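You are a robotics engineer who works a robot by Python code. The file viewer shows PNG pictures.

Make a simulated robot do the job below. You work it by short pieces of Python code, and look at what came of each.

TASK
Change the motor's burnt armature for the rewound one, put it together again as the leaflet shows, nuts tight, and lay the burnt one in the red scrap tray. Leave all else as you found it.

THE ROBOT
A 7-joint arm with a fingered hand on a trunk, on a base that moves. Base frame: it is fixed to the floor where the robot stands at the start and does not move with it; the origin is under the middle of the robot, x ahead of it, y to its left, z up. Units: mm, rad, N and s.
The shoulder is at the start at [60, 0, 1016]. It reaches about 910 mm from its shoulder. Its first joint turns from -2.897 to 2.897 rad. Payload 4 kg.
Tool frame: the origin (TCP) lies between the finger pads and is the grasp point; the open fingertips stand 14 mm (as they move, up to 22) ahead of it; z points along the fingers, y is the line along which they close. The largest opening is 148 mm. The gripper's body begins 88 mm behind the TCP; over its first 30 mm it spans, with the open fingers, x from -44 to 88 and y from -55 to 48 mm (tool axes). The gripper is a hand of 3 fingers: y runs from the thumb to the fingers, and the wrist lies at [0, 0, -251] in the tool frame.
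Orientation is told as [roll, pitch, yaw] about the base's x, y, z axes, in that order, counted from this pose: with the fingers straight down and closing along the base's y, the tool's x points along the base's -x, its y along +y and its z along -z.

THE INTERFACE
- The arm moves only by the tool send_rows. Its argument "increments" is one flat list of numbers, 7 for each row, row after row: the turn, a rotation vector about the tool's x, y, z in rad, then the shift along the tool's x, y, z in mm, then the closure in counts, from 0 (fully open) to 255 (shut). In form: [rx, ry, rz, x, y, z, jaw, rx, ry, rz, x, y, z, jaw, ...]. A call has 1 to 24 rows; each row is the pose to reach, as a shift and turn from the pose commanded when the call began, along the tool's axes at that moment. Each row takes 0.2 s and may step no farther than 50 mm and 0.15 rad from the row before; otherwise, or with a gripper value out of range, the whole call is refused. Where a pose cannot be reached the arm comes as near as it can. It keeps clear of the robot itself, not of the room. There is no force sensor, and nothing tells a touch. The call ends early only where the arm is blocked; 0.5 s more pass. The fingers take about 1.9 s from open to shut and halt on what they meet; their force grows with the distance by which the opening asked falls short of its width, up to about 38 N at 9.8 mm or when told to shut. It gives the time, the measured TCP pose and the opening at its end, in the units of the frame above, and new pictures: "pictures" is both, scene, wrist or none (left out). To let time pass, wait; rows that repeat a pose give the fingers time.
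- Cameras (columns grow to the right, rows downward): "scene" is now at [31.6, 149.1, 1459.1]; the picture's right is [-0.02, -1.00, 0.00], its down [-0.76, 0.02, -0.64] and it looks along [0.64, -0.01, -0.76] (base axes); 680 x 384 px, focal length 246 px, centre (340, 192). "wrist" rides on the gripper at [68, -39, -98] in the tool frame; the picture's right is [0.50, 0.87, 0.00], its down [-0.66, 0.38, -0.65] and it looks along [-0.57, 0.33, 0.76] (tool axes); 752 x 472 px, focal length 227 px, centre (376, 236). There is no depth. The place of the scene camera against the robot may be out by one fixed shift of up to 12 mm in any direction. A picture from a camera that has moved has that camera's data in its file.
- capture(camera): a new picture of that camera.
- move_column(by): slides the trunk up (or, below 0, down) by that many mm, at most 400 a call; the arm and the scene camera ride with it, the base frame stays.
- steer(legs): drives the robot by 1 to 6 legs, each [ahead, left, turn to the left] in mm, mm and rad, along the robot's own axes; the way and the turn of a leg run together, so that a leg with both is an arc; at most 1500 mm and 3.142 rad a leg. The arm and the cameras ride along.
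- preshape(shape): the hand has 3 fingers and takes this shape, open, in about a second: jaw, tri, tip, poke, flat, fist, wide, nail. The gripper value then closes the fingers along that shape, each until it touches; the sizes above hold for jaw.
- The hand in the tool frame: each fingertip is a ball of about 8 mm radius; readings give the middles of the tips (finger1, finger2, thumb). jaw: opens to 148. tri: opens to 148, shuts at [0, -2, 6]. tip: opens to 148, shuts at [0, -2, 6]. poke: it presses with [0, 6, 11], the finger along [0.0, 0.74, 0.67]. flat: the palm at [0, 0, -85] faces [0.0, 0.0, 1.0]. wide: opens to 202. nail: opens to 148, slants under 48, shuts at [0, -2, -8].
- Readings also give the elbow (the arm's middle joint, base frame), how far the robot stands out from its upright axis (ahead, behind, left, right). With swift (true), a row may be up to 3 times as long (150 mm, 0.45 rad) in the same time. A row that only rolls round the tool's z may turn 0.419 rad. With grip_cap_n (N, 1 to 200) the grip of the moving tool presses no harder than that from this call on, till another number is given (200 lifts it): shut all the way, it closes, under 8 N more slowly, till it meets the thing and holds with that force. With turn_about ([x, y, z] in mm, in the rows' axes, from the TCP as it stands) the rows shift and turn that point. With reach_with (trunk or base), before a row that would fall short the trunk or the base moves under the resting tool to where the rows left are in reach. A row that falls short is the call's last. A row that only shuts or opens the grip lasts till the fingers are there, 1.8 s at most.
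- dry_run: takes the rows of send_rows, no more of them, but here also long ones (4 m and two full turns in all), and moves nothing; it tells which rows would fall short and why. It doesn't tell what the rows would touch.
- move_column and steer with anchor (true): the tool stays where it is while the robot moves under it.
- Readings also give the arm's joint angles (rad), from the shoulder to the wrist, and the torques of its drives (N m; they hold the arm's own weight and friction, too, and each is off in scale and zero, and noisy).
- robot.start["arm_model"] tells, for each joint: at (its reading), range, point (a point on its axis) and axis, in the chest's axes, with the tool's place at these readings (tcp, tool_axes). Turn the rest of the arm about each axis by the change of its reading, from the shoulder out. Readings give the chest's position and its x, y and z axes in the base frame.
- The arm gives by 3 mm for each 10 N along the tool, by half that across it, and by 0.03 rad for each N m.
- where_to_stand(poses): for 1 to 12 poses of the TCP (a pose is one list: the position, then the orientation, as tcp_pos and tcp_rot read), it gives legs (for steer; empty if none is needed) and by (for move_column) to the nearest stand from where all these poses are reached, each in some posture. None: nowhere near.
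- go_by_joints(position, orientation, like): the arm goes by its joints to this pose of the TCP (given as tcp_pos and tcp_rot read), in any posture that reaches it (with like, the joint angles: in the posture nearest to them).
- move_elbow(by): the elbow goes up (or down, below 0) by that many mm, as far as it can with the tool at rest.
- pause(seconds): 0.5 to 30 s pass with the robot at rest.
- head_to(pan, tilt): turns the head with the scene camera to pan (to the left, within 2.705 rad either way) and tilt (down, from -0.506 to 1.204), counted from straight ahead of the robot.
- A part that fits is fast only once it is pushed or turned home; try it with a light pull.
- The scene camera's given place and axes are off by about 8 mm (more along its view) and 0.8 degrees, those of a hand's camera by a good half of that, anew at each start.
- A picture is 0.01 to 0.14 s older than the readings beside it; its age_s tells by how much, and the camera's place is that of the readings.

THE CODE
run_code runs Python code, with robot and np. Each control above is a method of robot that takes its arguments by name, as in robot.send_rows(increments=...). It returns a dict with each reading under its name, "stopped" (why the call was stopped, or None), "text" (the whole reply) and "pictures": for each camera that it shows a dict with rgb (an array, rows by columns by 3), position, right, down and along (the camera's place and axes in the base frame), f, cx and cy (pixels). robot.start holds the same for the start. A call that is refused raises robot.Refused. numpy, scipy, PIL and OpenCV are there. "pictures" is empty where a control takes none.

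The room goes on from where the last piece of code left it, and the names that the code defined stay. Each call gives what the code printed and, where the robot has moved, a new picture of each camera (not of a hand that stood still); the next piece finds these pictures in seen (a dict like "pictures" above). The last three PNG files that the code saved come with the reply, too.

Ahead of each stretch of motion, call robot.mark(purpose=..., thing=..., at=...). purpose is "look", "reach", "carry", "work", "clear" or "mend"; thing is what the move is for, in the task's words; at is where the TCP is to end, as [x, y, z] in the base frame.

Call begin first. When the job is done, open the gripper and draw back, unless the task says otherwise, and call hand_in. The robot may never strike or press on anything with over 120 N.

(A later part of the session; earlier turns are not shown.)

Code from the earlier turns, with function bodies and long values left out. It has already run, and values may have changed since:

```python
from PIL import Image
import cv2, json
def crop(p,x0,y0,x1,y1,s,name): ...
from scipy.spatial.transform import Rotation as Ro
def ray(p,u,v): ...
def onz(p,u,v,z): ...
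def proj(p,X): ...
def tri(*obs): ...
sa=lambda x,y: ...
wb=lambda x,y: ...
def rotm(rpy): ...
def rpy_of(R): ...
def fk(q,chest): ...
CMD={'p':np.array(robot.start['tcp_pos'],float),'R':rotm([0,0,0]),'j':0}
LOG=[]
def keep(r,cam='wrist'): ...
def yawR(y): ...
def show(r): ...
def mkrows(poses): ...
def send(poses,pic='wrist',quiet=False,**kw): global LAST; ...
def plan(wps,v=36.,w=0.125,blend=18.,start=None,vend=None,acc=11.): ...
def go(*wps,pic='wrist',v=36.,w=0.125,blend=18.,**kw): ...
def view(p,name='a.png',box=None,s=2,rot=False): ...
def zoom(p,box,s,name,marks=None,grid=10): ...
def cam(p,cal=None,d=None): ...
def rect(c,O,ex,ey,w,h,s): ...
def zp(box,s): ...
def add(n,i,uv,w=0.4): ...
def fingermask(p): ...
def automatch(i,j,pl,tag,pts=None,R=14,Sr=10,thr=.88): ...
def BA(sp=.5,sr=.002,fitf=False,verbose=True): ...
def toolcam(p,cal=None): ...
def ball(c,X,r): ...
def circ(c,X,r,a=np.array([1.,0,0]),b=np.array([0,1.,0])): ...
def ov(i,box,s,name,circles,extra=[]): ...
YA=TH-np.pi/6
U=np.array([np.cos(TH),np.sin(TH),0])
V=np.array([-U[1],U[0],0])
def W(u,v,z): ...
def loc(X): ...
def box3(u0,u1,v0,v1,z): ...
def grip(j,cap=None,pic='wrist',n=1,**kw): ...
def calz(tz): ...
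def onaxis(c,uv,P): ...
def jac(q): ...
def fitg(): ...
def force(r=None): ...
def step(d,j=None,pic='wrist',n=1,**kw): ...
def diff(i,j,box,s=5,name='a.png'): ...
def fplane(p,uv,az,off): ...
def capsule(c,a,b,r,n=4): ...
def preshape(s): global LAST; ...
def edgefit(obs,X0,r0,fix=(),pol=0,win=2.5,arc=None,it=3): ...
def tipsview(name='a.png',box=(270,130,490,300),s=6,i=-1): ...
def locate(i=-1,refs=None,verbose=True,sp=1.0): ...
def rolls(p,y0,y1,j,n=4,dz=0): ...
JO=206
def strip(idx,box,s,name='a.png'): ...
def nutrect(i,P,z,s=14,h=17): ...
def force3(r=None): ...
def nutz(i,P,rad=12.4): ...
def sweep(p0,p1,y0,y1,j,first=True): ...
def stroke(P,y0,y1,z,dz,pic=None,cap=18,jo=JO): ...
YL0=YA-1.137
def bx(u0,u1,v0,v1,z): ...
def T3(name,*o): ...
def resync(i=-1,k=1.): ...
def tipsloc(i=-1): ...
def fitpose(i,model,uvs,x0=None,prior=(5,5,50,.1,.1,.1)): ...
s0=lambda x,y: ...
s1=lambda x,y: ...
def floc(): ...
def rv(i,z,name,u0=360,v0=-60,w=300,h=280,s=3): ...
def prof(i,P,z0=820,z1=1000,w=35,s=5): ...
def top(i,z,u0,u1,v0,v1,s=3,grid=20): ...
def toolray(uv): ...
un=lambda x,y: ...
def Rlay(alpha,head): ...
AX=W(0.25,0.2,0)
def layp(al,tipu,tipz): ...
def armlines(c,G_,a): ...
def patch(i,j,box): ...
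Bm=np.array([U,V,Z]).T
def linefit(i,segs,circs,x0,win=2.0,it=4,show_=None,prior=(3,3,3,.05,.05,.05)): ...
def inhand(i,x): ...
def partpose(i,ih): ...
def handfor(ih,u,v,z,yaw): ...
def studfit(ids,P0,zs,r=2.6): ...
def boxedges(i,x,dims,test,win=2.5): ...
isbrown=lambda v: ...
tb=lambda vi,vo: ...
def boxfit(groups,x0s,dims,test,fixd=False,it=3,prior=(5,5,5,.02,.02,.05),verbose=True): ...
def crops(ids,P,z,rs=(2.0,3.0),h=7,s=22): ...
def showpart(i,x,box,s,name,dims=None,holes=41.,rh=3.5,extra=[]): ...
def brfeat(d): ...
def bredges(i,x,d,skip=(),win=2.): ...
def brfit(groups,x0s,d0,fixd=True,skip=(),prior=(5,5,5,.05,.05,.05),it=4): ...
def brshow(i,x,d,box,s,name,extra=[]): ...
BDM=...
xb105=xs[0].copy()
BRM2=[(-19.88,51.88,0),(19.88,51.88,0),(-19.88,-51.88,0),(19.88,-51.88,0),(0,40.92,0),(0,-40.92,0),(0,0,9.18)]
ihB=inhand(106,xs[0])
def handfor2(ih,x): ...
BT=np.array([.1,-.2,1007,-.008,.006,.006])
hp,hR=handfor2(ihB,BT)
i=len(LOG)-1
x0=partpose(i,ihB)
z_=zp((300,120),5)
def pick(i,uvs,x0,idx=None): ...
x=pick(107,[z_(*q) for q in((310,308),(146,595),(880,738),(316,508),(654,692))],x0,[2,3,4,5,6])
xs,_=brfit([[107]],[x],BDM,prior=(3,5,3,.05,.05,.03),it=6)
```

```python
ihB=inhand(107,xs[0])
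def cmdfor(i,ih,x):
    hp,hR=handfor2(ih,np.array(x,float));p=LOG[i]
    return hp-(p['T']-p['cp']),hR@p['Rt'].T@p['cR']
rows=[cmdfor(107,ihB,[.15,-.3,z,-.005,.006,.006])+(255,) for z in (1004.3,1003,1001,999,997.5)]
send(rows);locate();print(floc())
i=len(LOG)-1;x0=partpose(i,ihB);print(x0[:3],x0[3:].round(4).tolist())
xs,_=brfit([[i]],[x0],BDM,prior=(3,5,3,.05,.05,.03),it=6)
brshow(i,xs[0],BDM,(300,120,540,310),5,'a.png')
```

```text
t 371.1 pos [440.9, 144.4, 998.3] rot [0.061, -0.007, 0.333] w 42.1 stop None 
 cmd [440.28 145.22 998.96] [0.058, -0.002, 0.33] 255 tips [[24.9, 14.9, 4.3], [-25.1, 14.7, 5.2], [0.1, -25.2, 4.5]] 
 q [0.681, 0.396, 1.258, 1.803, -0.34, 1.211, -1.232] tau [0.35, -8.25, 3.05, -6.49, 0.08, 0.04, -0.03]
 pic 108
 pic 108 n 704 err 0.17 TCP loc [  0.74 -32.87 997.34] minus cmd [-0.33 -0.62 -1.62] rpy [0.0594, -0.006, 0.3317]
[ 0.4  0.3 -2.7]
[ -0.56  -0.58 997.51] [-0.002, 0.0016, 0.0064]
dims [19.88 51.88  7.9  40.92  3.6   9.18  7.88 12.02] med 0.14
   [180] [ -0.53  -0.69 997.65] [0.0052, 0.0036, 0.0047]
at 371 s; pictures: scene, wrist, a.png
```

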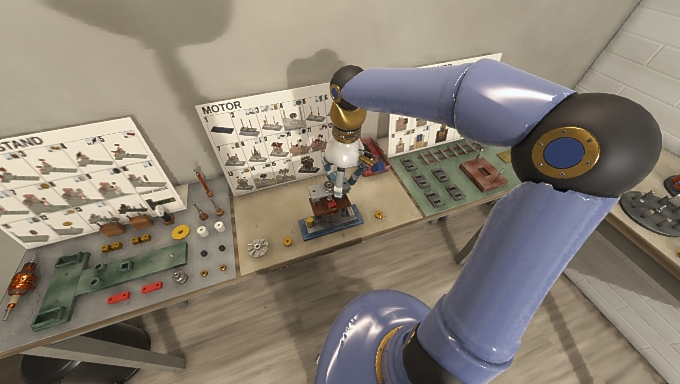

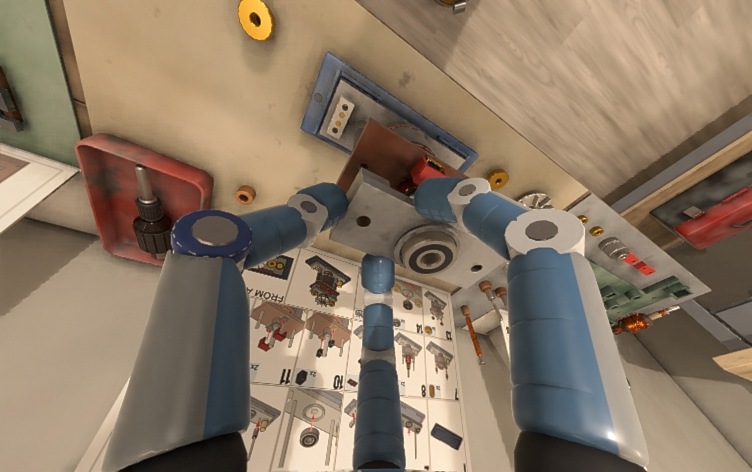

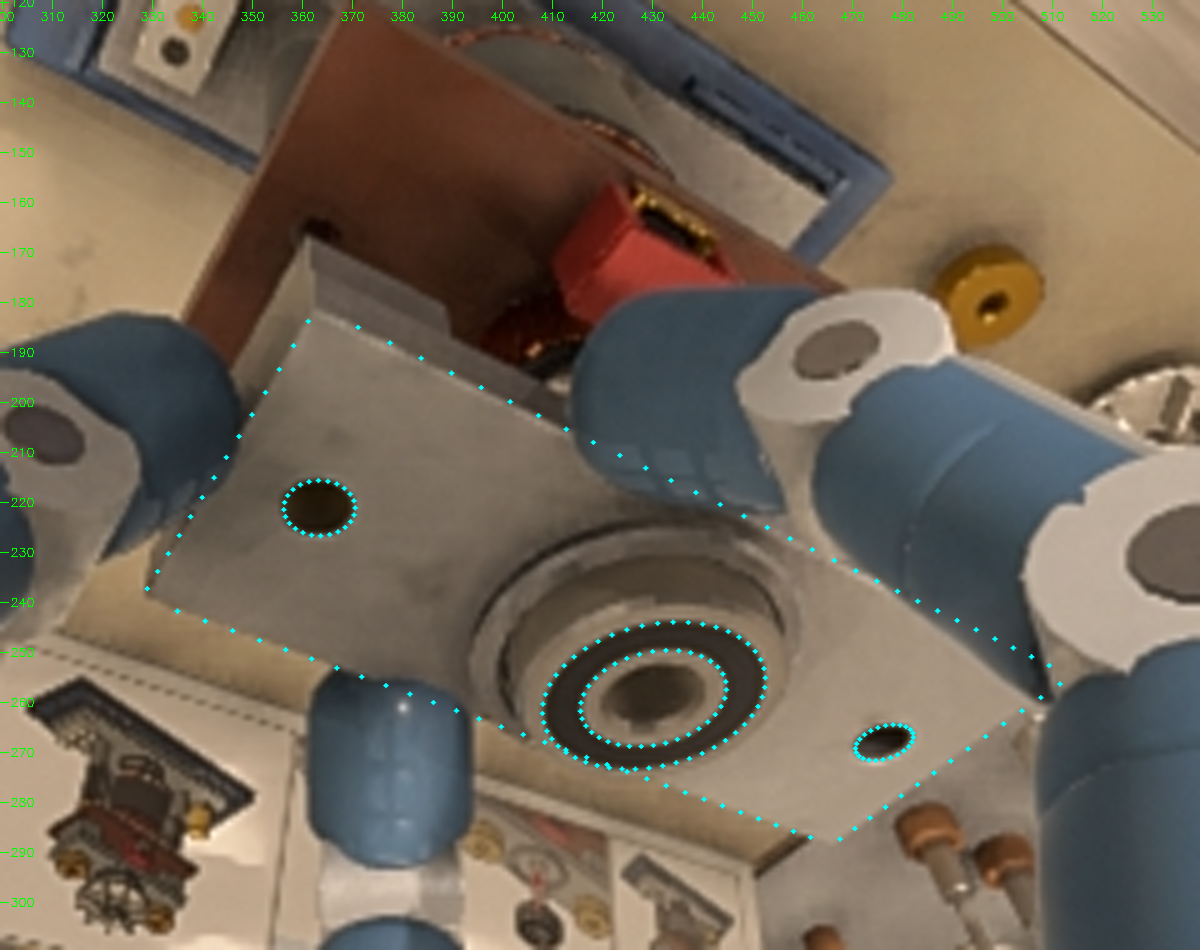

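```python
ihB=inhand(108,xs[0])
rows=[cmdfor(108,ihB,[.1,-.25,z,-.003,.005,.006])+(255,) for z in (997,995.5,994,992,989,986,983)]
send(rows);locate();print(floc())
i=len(LOG)-1;x0=partpose(i,ihB);print(x0[:3],x0[3:].round(4).tolist())
xs,_=brfit([[i]],[x0],BDM,prior=(3,5,3,.05,.05,.03),it=6)
brshow(i,xs[0],BDM,(300,120,540,310),5,'a.png',extra=[(AX+[0,0,995.5],4.4)])
```

```text
t 372.9 pos [441.1, 145.9, 984.0] rot [0.049, -0.001, 0.334] w 42.1 stop None 
 cmd [440.78 145.85 984.57] [0.05, -0.0, 0.331] 255 tips [[24.9, 14.9, 4.3], [-25.1, 14.7, 5.2], [0.1, -25.2, 4.5]] 
 q [0.649, 0.414, 1.23, 1.826, -0.368, 1.182, -1.21] tau [0.22, -8.16, 3.17, -6.35, 0.02, 0.01, 0.0]
 pic 109
 pic 109 n 712 err 0.19 TCP loc [  1.57 -32.41 983.13] minus cmd [-0.17 -0.6  -1.44] rpy [0.0498, -0.0027, 0.3319]
[ 0.2  0.2 -2. ]
[  0.29  -0.22 983.14] [-0.0044, 0.0068, 0.0048]
dims [19.88 51.88  7.9  40.92  3.6   9.18  7.88 12.02] med 0.19
   [171] [  0.52   0.25 982.44] [0.0093, -0.0105, 0.0186]
at 373 s; pictures: scene, wrist, a.png
```

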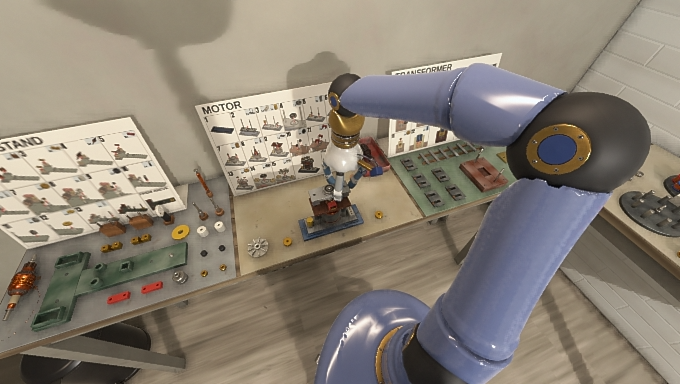

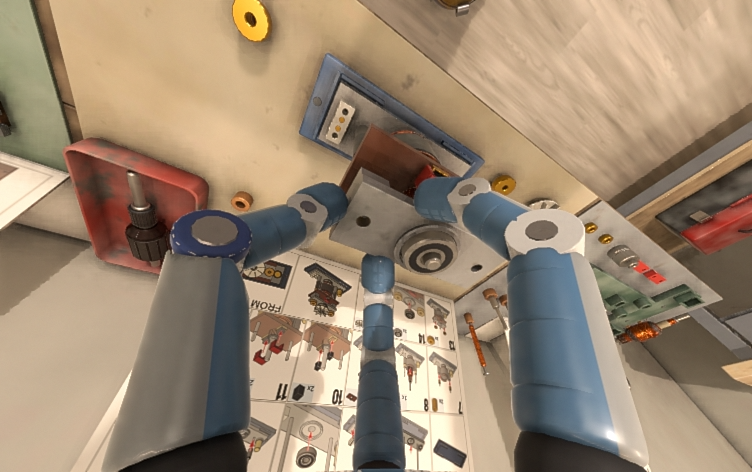

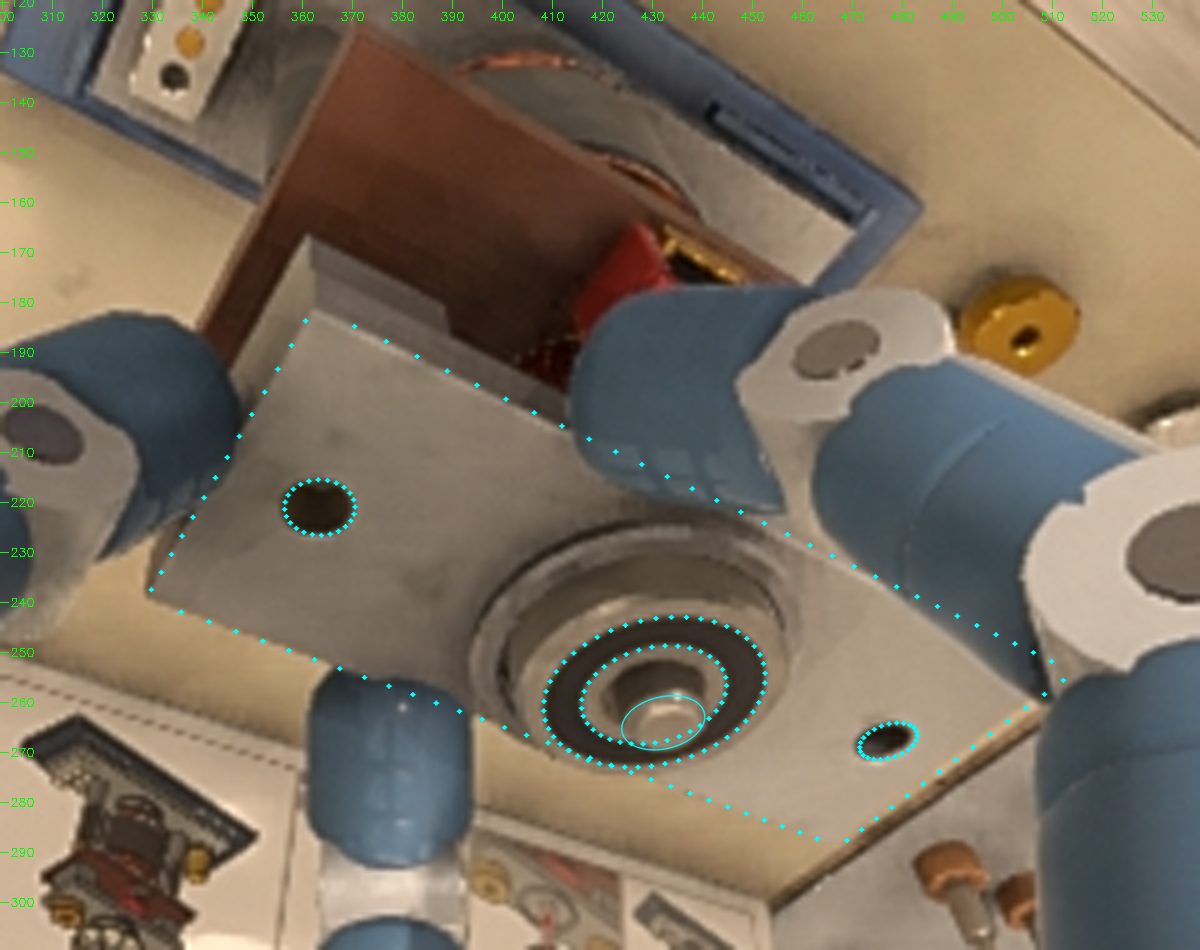

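```python
p=CMD['p'].copy()
go((p+[0,0,-14],None,255,5),(p+[0,0,-21.5],None,255,2.5),blend=1);locate();print(floc())
i=len(LOG)-1;x0=partpose(i,ihB);print(x0[:3],x0[3:].round(4).tolist())
xs,_=brfit([[i]],[x0],BDM,skip=('hl','hr'),prior=(3,5,3,.01,.01,.01),it=6)
brshow(i,xs[0],BDM,(300,120,540,330),5,'a.png',extra=[(AX+[0,0,995.5],4.4)])
```

```text
t 374.4 pos [441.6, 145.6, 963.0] rot [0.049, -0.001, 0.334] w 42.1 stop None 
 cmd [440.78 145.85 963.07] [0.05, -0.0, 0.331] 255.0 tips [[24.9, 14.9, 4.3], [-25.1, 14.7, 5.2], [0.1, -25.2, 4.5]] 
 q [0.621, 0.438, 1.199, 1.862, -0.396, 1.129, -1.189] tau [-0.16, -7.56, 2.81, -5.77, 0.04, 0.08, -0.04]
 pic 110
 pic 110 n 676 err 0.2 TCP loc [  1.78 -31.98 962.89] minus cmd [ 0.04 -0.17 -0.18] rpy [0.05, -0.0028, 0.3316]
[0.2 0.2 0.4]
[  0.52   0.2  962.9 ] [-0.0043, 0.0067, 0.0045]
dims [19.88 51.88  7.9  40.92  3.6   9.18  7.88 12.02] med 0.1
   [112] [  0.45   0.52 962.56] [-0.0033, -0.0002, 0.0177]
at 374 s; pictures: scene, wrist, a.png
```

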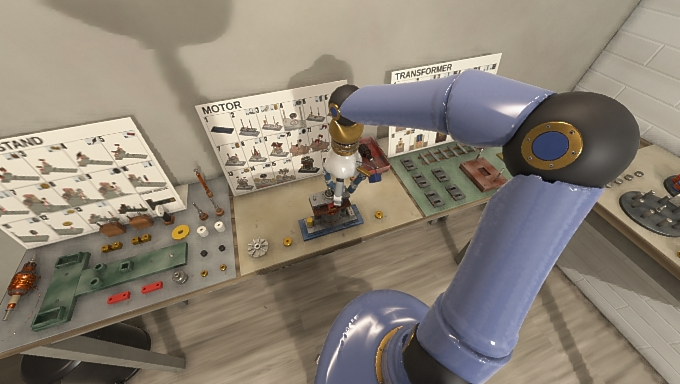

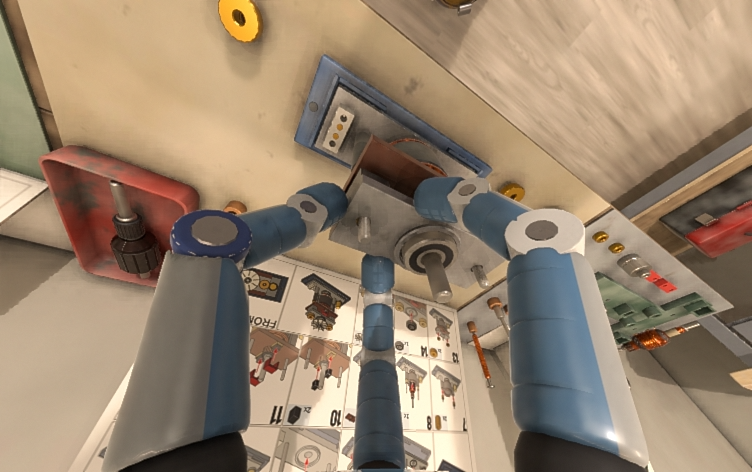

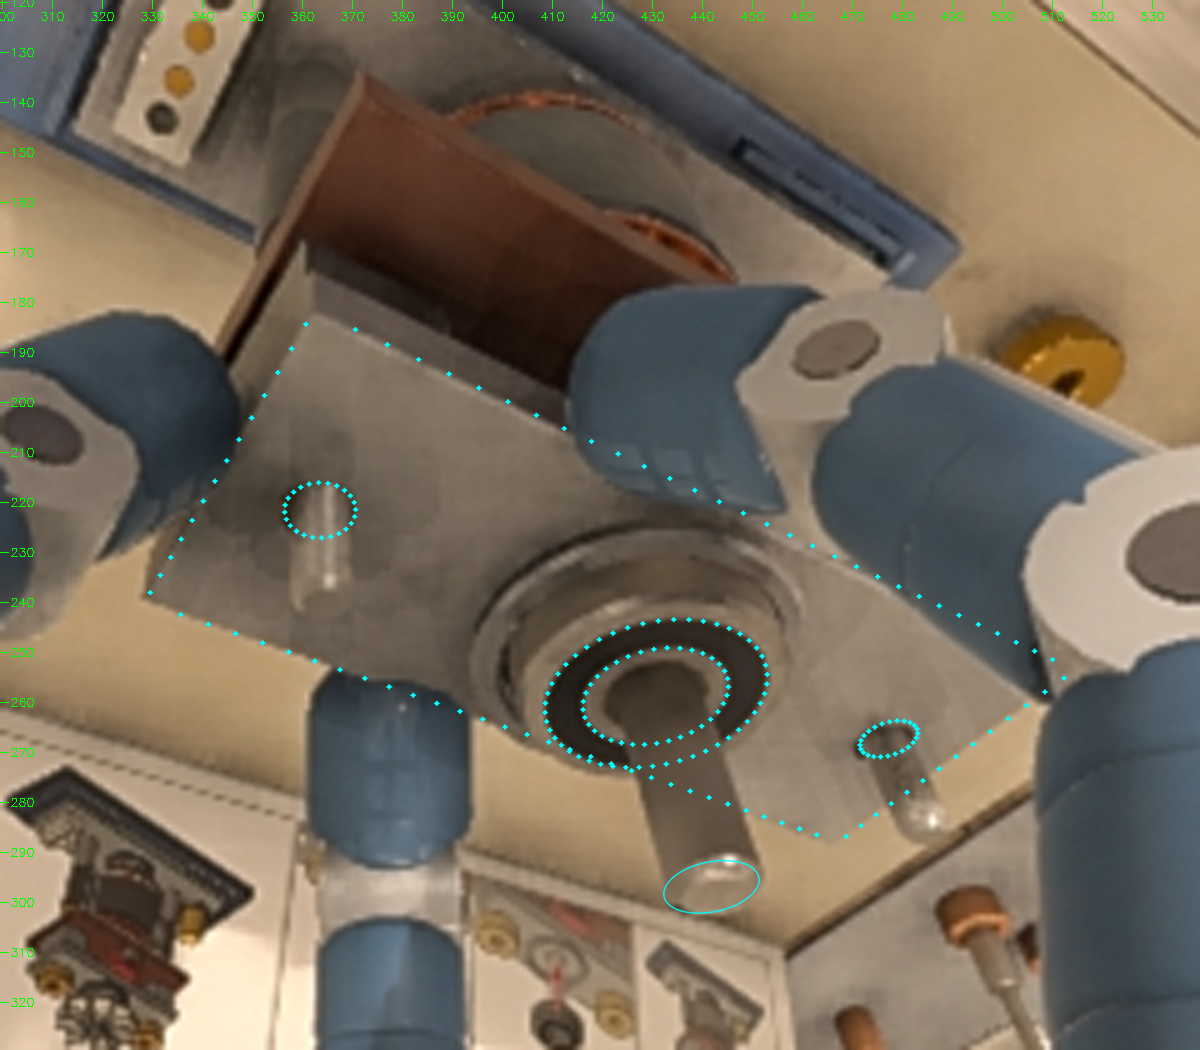

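```python
NRm=W(-25,-145,0);NLm=W(-25.3,139.2,0)
for i in(48,63):locate(i,verbose=False)
Image.fromarray(np.vstack([crops([48,101,107,108,109,110],NRm,840.5,rs=(3.,12.4),h=18,s=8),crops([63,82,107,108,109,86],NLm,840.5,rs=(3.,12.4),h=18,s=8)])).save('a.png')
Image.fromarray(np.vstack([np.hstack([cv2.resize(LOG[i]['rgb'][160:260,320:440],None,fx=4,fy=4,interpolation=cv2.INTER_CUBIC) for i in ii]) for ii in((23,44,45,46),(58,59,60,62))])).save('b.png')
print([(i,loc(LOG[i].get('T',LOG[i]['tp'])).round(1).tolist()) for i in (23,44,45,46,47,58,59,60,61,62)])
print(JO,YA,YL0 if 'YL0' in globals() else None)
```

```text
[(23, [0.5, -42.2, 975.6]), (44, [-0.1, -40.8, 978.6]), (45, [0.3, -40.6, 980.9]), (46, [-0.4, -41.5, 1000.2]), (47, [-25.6, -145.0, 843.4]), (58, [-0.2, 40.7, 980.6]), (59, [0.3, 40.4, 983.2]), (60, [-25.8, 139.4, 840.2]), (61, [-25.8, 139.6, 839.1]), (62, [-26.2, 140.0, 839.6])]
206 -0.2045987755982988 -1.3415987755982988
at 374 s; pictures: a.png, b.png
```

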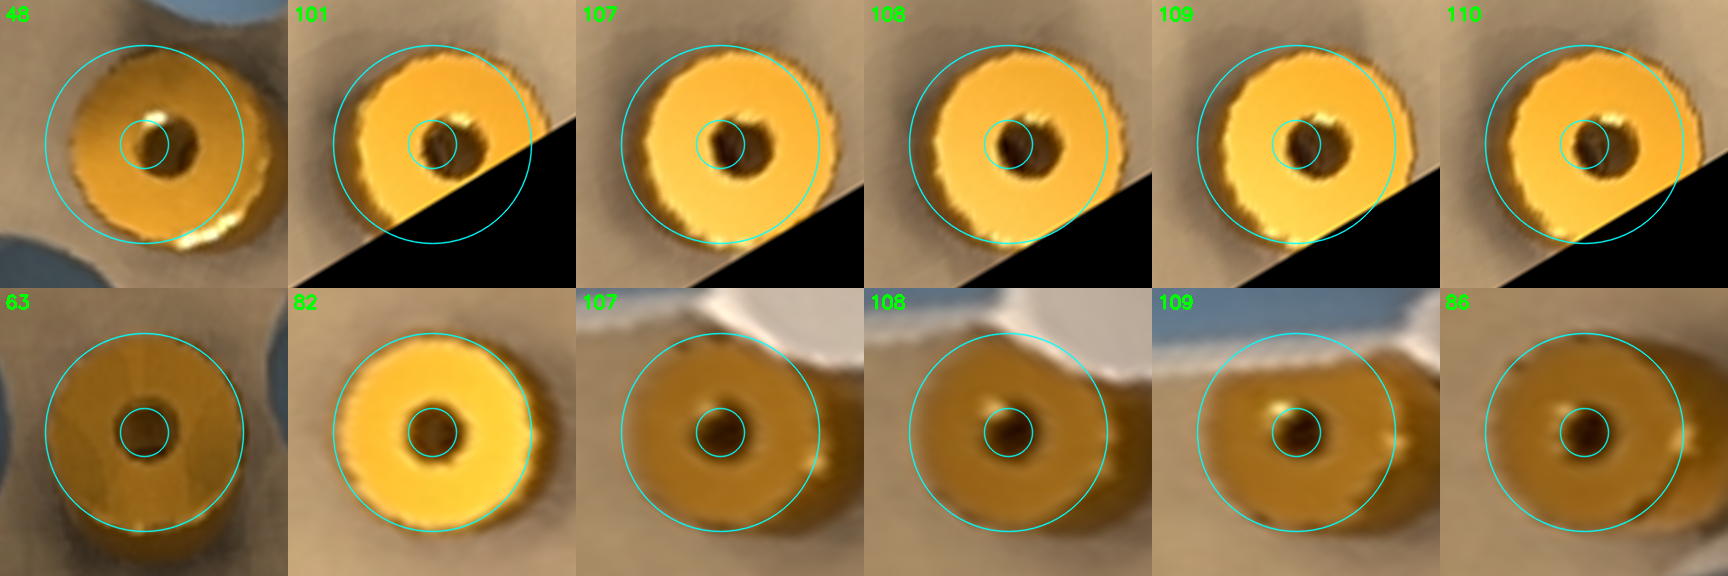

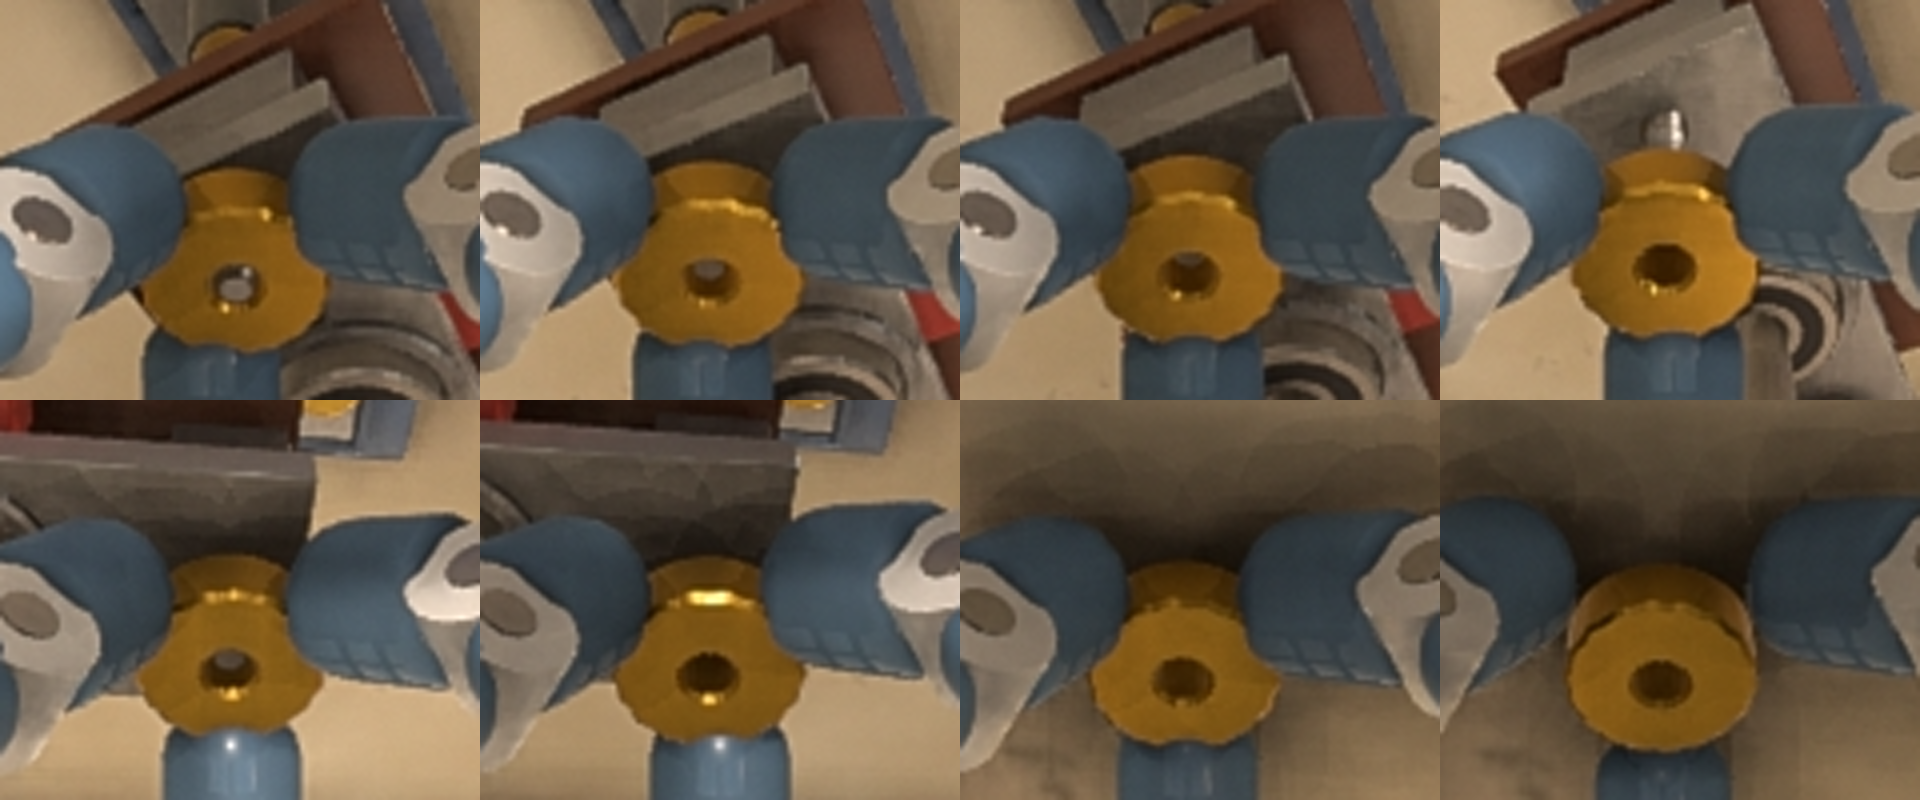

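```python
NRm=W(-25.5,-148,0);NLm=W(-25.2,139.0,0);YR=YA+1.14;YR0=YA-.09
robot.mark(purpose='clear',thing='top bracket',at=list(CMD['p']+[0,0,40]))
grip(150,pic=None,quiet=True)
p=CMD['p'].copy()
robot.mark(purpose='reach',thing='right nut',at=list(NRm+[0,0,841]))
go((p+[0,0,42],yawR(.34),150,22),(W(-18,-115,990),.7,168),(NRm+[0,0,900],YR,176,30),(NRm+[0,0,843.5],YR,178,12),blend=18)
locate();print(tipsloc())
Image.fromarray(crops([len(LOG)-1],NRm,840.5,rs=(3.8,12.4),h=22,s=14)).save('a.png')
```

```text
t 379.1 pos [451.2, 26.4, 841.0] rot [0.001, -0.003, 0.934] w 44.5 stop None 
 cmd [451.35  26.98 843.5 ] [0.0, 0.0, 0.935] 178.0 tips [[26.7, 15.7, 5.9], [-27.3, 14.8, 6.1], [0.2, -31.1, 5.0]] 
 q [0.819, 0.661, 1.112, 2.073, -0.775, 0.899, -1.766] tau [0.05, -10.59, 4.18, -4.12, -0.08, -0.05, 0.03]
 pic 111
 pic 111 n 384 err 0.33 TCP loc [ -26.21 -148.6   841.29] minus cmd [-0.71 -0.6  -2.21] rpy [0.0001, -0.0048, 0.9339]
[[ -57.05 -151.16  835.27]
 [ -12.42 -120.75  835.33]
 [  -8.41 -174.11  836.29]]
at 379 s; pictures: scene, wrist, a.png
```

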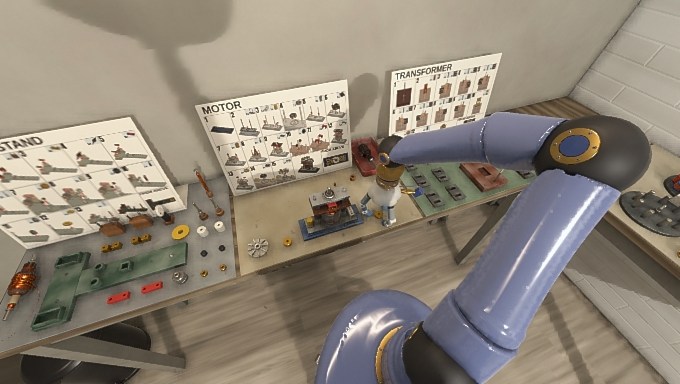

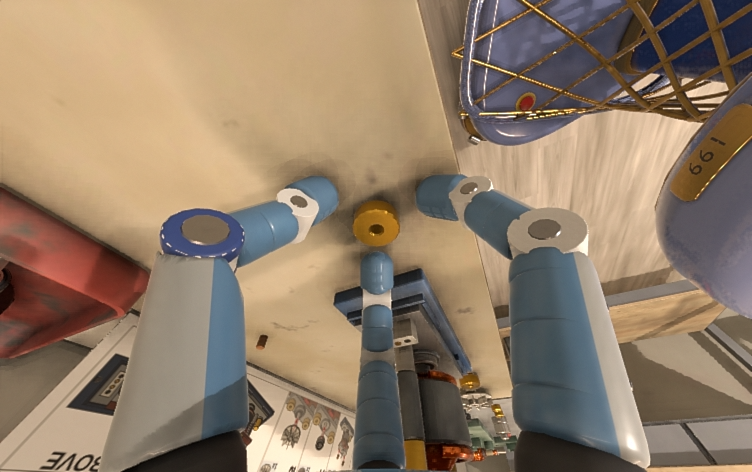

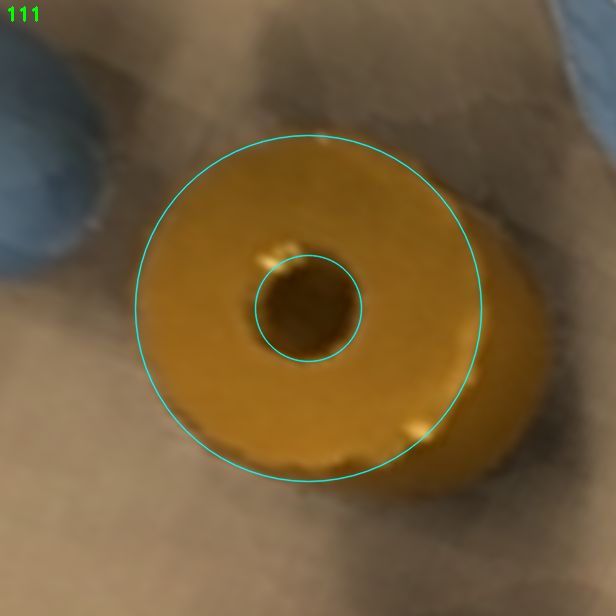

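```python
q=CMD['p']+.8*U+.6*V
send([(q,CMD['R'],190),(q,CMD['R'],255)],grip_cap_n=15,pic=None);print(floc())
SRp=W(1.0,-40.6,0);SLp=W(.25,40.8,0)
robot.mark(purpose='carry',thing='right nut',at=list(SRp+[0,0,979]))
go((CMD['p']+[0,0,40],YR,255,20),(W(-20,-128,990),YR,255),(SRp+[0,0,1014],YR,255,26),(SRp+[0,0,996],YR,255,8),blend=20,v=32)
locate();print(floc())
i=len(LOG)-1
zoom(LOG[i],(330,160,430,270),9,'a.png',[circ(cam(LOG[i]),LOG[i]['T']+[0,0,-.6],r) for r in(3.8,12.4)])
```

```text
t 381.2 pos [451.9, 27.0, 840.8] rot [0.0, -0.005, 0.934] w 21.1 stop None 
 cmd [451.92  27.8  843.5 ] [0.0, 0.0, 0.935] 255 tips [[16.5, 9.4, 5.8], [-13.8, 7.2, 5.0], [-0.6, -16.5, 4.9]] 
 q [0.813, 0.663, 1.11, 2.072, -0.777, 0.899, -1.765] tau [0.02, -10.21, 4.11, -4.44, -0.05, 0.04, -0.01]
[ 0.1  0.5 -1.3]
t 384.5 pos [442.8, 137.2, 994.8] rot [0.0, -0.003, 0.934] w 21.7 stop None 
 cmd [442.83 137.27 996.  ] [0.0, 0.0, 0.935] 255.0 tips [[16.0, 7.5, 4.7], [-12.8, 8.3, 4.7], [-0.6, -16.5, 4.9]] 
 q [0.705, 0.464, 1.351, 1.808, -0.475, 1.255, -1.728] tau [0.29, -8.35, 3.68, -6.44, 0.04, 0.11, -0.02]
 pic 112
 pic 112 n 853 err 0.17 TCP loc [  0.14 -40.21 994.66] minus cmd [-0.86  0.39 -1.34] rpy [-0.0004, -0.0047, 0.9339]
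[ 0.5  0.3 -3.1]
at 384 s; pictures: scene, wrist, a.png
```

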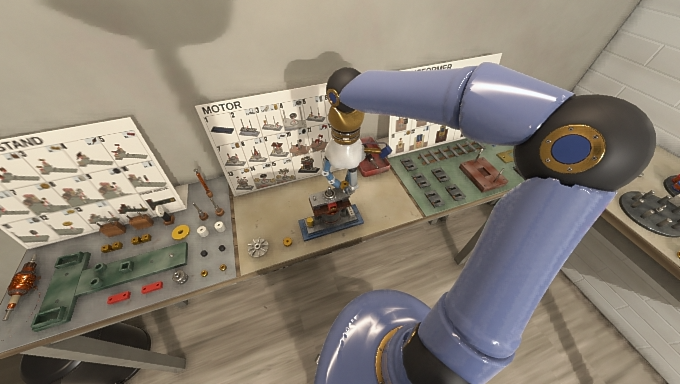

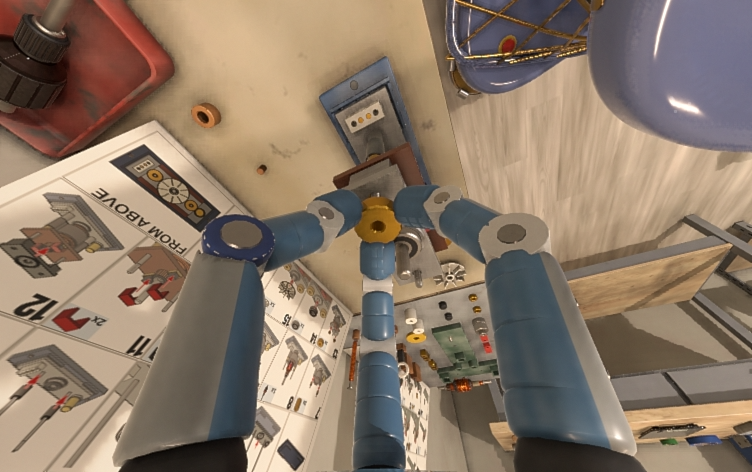

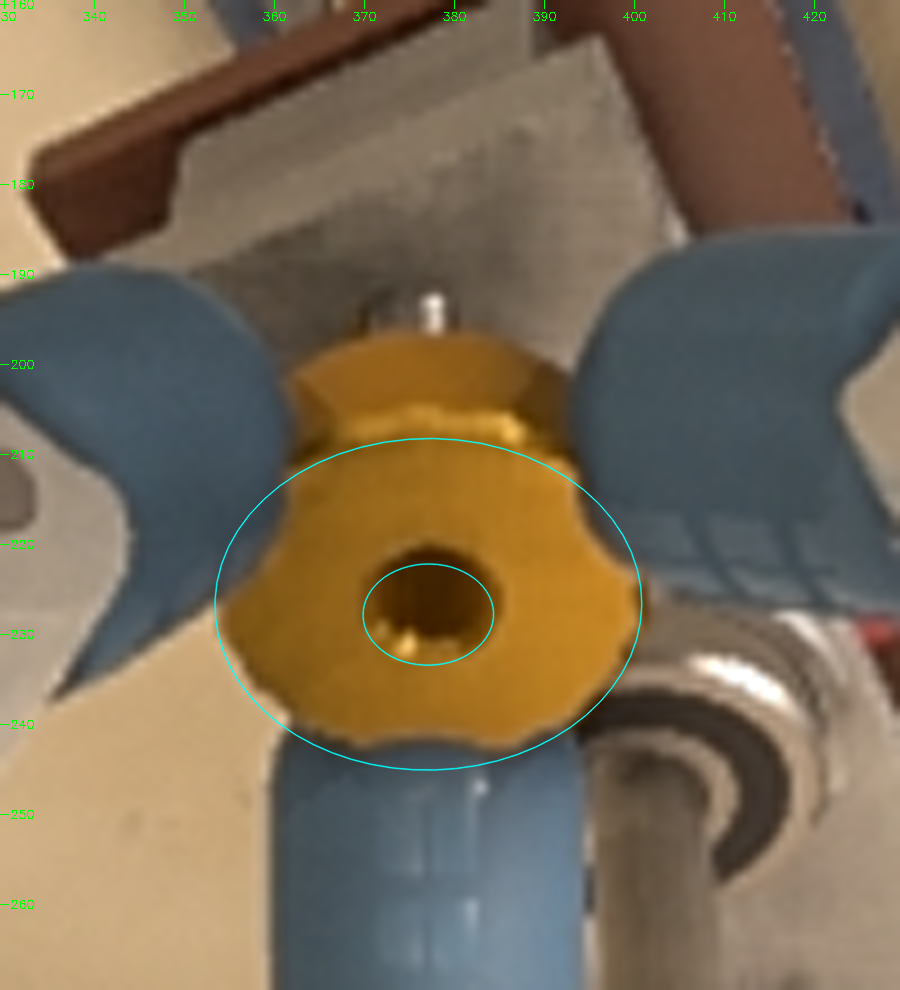

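```python
p=CMD['p']+1.5*U+.45*V
send([(p+[0,0,d],CMD['R'],255) for d in(-1,-2.5,-4.5,-7,-10,-12.5)])
locate();print(floc())
i=len(LOG)-1
zoom(LOG[i],(330,160,430,270),9,'a.png',[circ(cam(LOG[i]),LOG[i]['T']+[0,0,-.6],r) for r in(3.8,12.4)])
```

```text
t 385.9 pos [444.6, 139.1, 983.8] rot [0.0, -0.006, 0.936] w 21.1 stop None 
 cmd [444.11 138.17 983.5 ] [0.0, 0.0, 0.935] 255 tips [[16.5, 9.3, 4.9], [-13.6, 7.8, 6.5], [-0.6, -16.5, 4.9]] 
 q [0.684, 0.48, 1.328, 1.826, -0.492, 1.229, -1.716] tau [1.6, -8.19, 2.61, -5.73, -0.55, 0.29, -0.01]
 pic 113
 pic 113 n 815 err 0.16 TCP loc [  2.18 -39.86 983.43] minus cmd [-0.32  0.29 -0.07] rpy [-0.0002, -0.0055, 0.9345]
[ 0.2  2.9 -0.5]
at 386 s; pictures: scene, wrist, a.png
```

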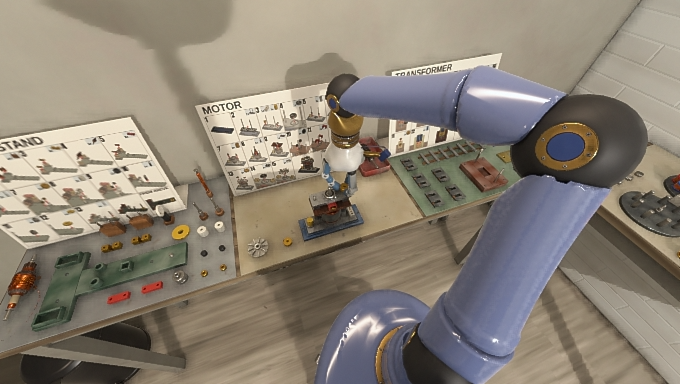

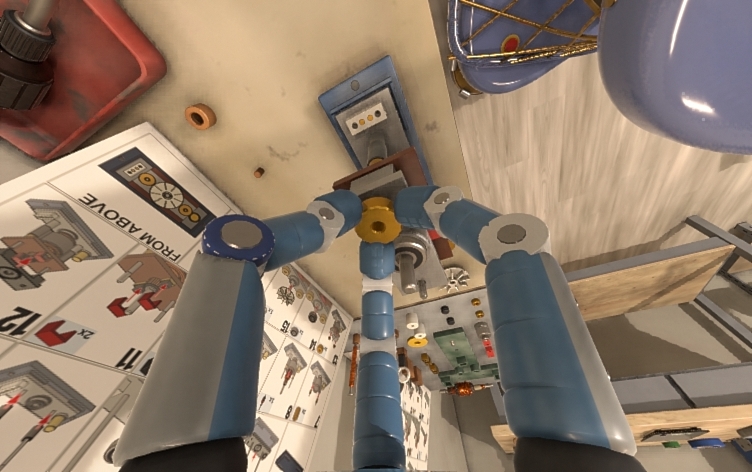

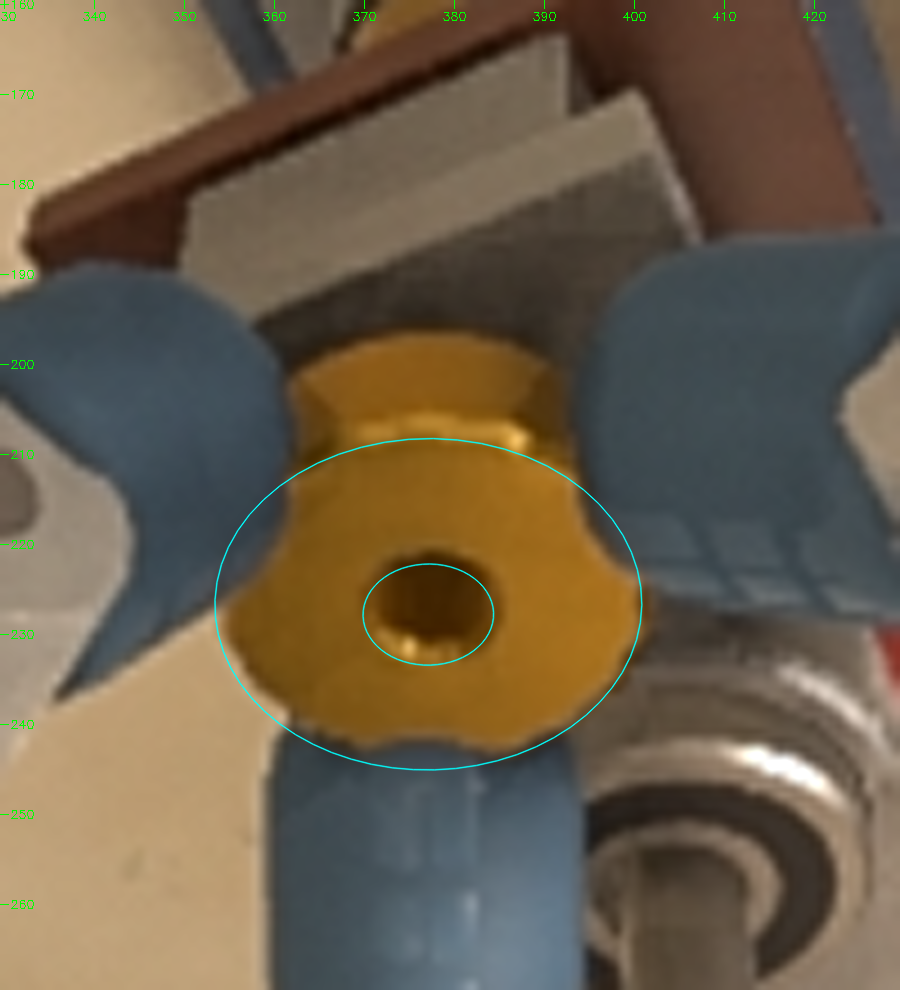

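```python
p=CMD['p']+.7*V-.1*U
send([(p+[0,0,d],CMD['R'],255) for d in(-1.2,-2.8,-4.3)])
locate();print(floc())
i=len(LOG)-1
zoom(LOG[i],(330,160,430,270),9,'a.png',[circ(cam(LOG[i]),LOG[i]['T']+[0,0,-.6],r) for r in(3.8,12.4)])
print([(k,nutz(k,W(.3,-41,0))) for k in (20,23,27,30,35,40,44,45)],nutz(113,W(1.2,-40.6,0)),nutz(i,W(1.2,-40.6,0)))
```

```text
t 386.8 pos [444.1, 138.8, 979.9] rot [0.0, -0.006, 0.936] w 21.1 stop None 
 cmd [443.8 138.8 979.2] [0.0, 0.0, 0.935] 255 tips [[16.5, 9.3, 4.9], [-13.6, 7.8, 6.5], [-0.6, -16.5, 4.9]] 
 q [0.679, 0.482, 1.321, 1.834, -0.497, 1.216, -1.709] tau [1.52, -7.88, 2.37, -4.57, -0.37, 0.62, -0.05]
 pic 114
 pic 114 n 807 err 0.16 TCP loc [  1.96 -39.3  979.3 ] minus cmd [-0.44  0.15  0.1 ] rpy [-0.001, -0.0061, 0.9345]
[1.7 2.7 1.4]
[(20, 968.23), (23, 966.54), (27, 966.52), (30, 967.5), (35, 968.62), (40, 969.36), (44, 970.01), (45, 971.36)] 973.32 970.45
at 387 s; pictures: scene, wrist, a.png
```

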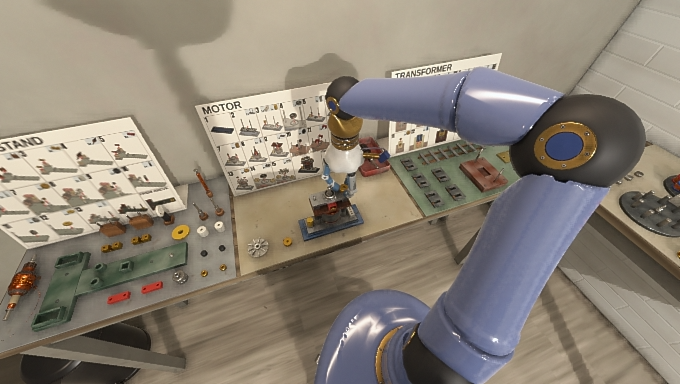

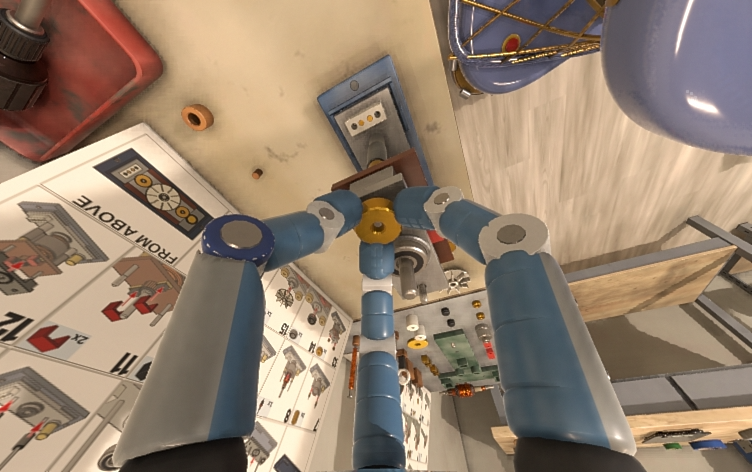

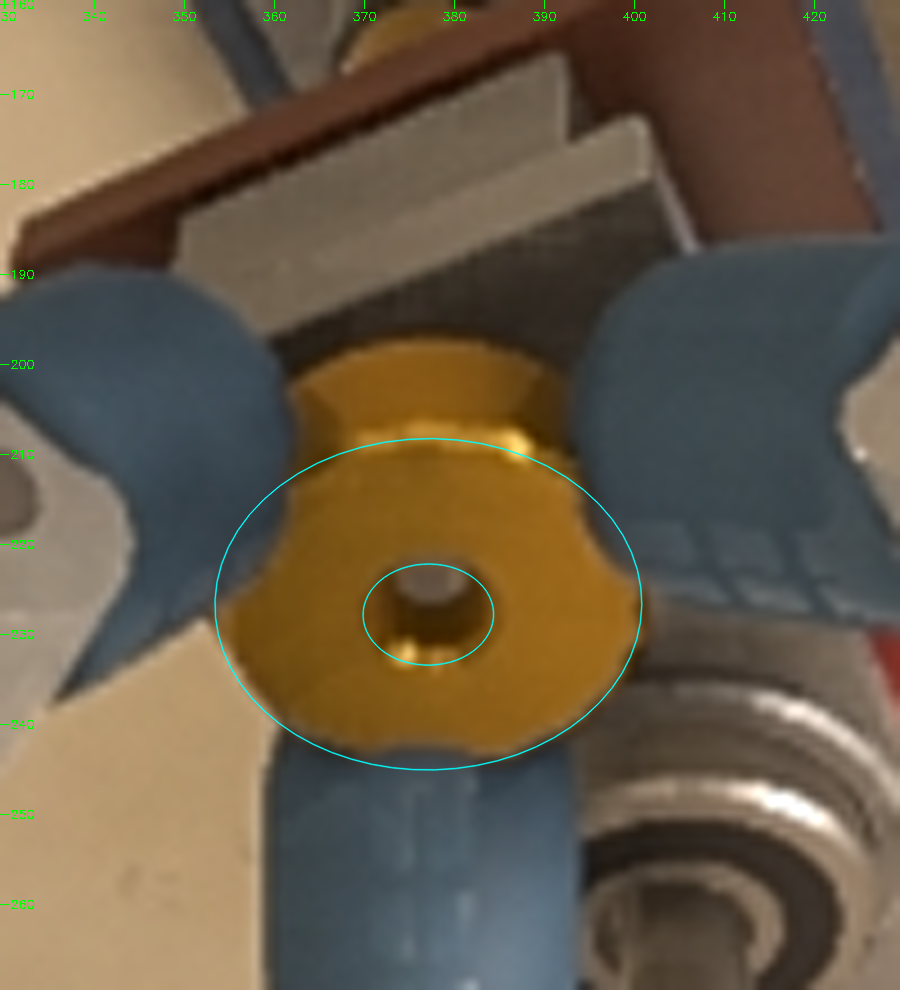

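```python
robot.mark(purpose='work',thing='right nut',at=list(SRp+[0,0,976]))
PR=W(1.3,-40.3,0);p0=CMD['p'].copy();p1=W(2.3,-40.1,978.4)
fs=np.array([.08,.19,.31,.43,.55,.67,.79,.9,1.])
r=send([(p0+(p1-p0)*f,yawR(YR+(YR0-YR)*f),255) for f in fs],grip_cap_n=18,pic='wrist');locate();print(floc(),nutz(len(LOG)-1,PR))
for k in range(3):
    r=stroke(PR,YR,YR0,979.3-.15*k,-.8,pic='wrist' if k==2 else None)
locate();i=len(LOG)-1;print(floc(),nutz(i,PR))
zoom(LOG[i],(330,160,430,270),9,'a.png',[circ(cam(LOG[i]),PR+[0,0,979.3],r) for r in(3.8,12.4)])
```

```text
t 388.9 pos [444.5, 138.0, 978.5] rot [0.005, -0.002, -0.29] w 22.1 stop None 
 cmd [443.91 138.15 978.4 ] [0.0, 0.0, -0.295] 255 tips [[15.5, 8.8, 5.3], [-13.5, 7.7, 4.5], [-0.6, -16.5, 4.9]] 
 q [0.513, 0.325, 1.03, 1.833, -0.302, 1.148, -0.663] tau [-0.6, -7.19, 1.82, -4.02, 0.28, 0.64, -0.03]
 pic 115
 pic 115 n 758 err 0.22 TCP loc [  2.7  -41.06 978.61] minus cmd [ 0.4  -0.96  0.21] rpy [0.0051, -0.0012, -0.2883]
[ 2.9 -0.4  3.1] 970.02
t 393.0 z 976.9 cmdz 978.5 yaw err 0.001 w 24.0 tau7 0.05 F [ 0.9  1.  -2.7]
t 396.8 z 977.2 cmdz 978.4 yaw err -0.001 w 22.0 tau7 0.02 F [-2.6 -0.8 -1.5]
 pic 116
t 400.6 z 976.1 cmdz 978.2 yaw err -0.005 w 21.3 tau7 0.07 F [-2.1 -1.2 -4. ]
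 pic 116 n 745 err 0.22 TCP loc [  0.67 -41.7  976.45] minus cmd [-0.63 -1.4  -1.75] rpy [-0.0023, 0.0015, -0.2979]
[-2.4 -0.5 -4. ] 970.4
at 401 s; pictures: scene, wrist, a.png
```

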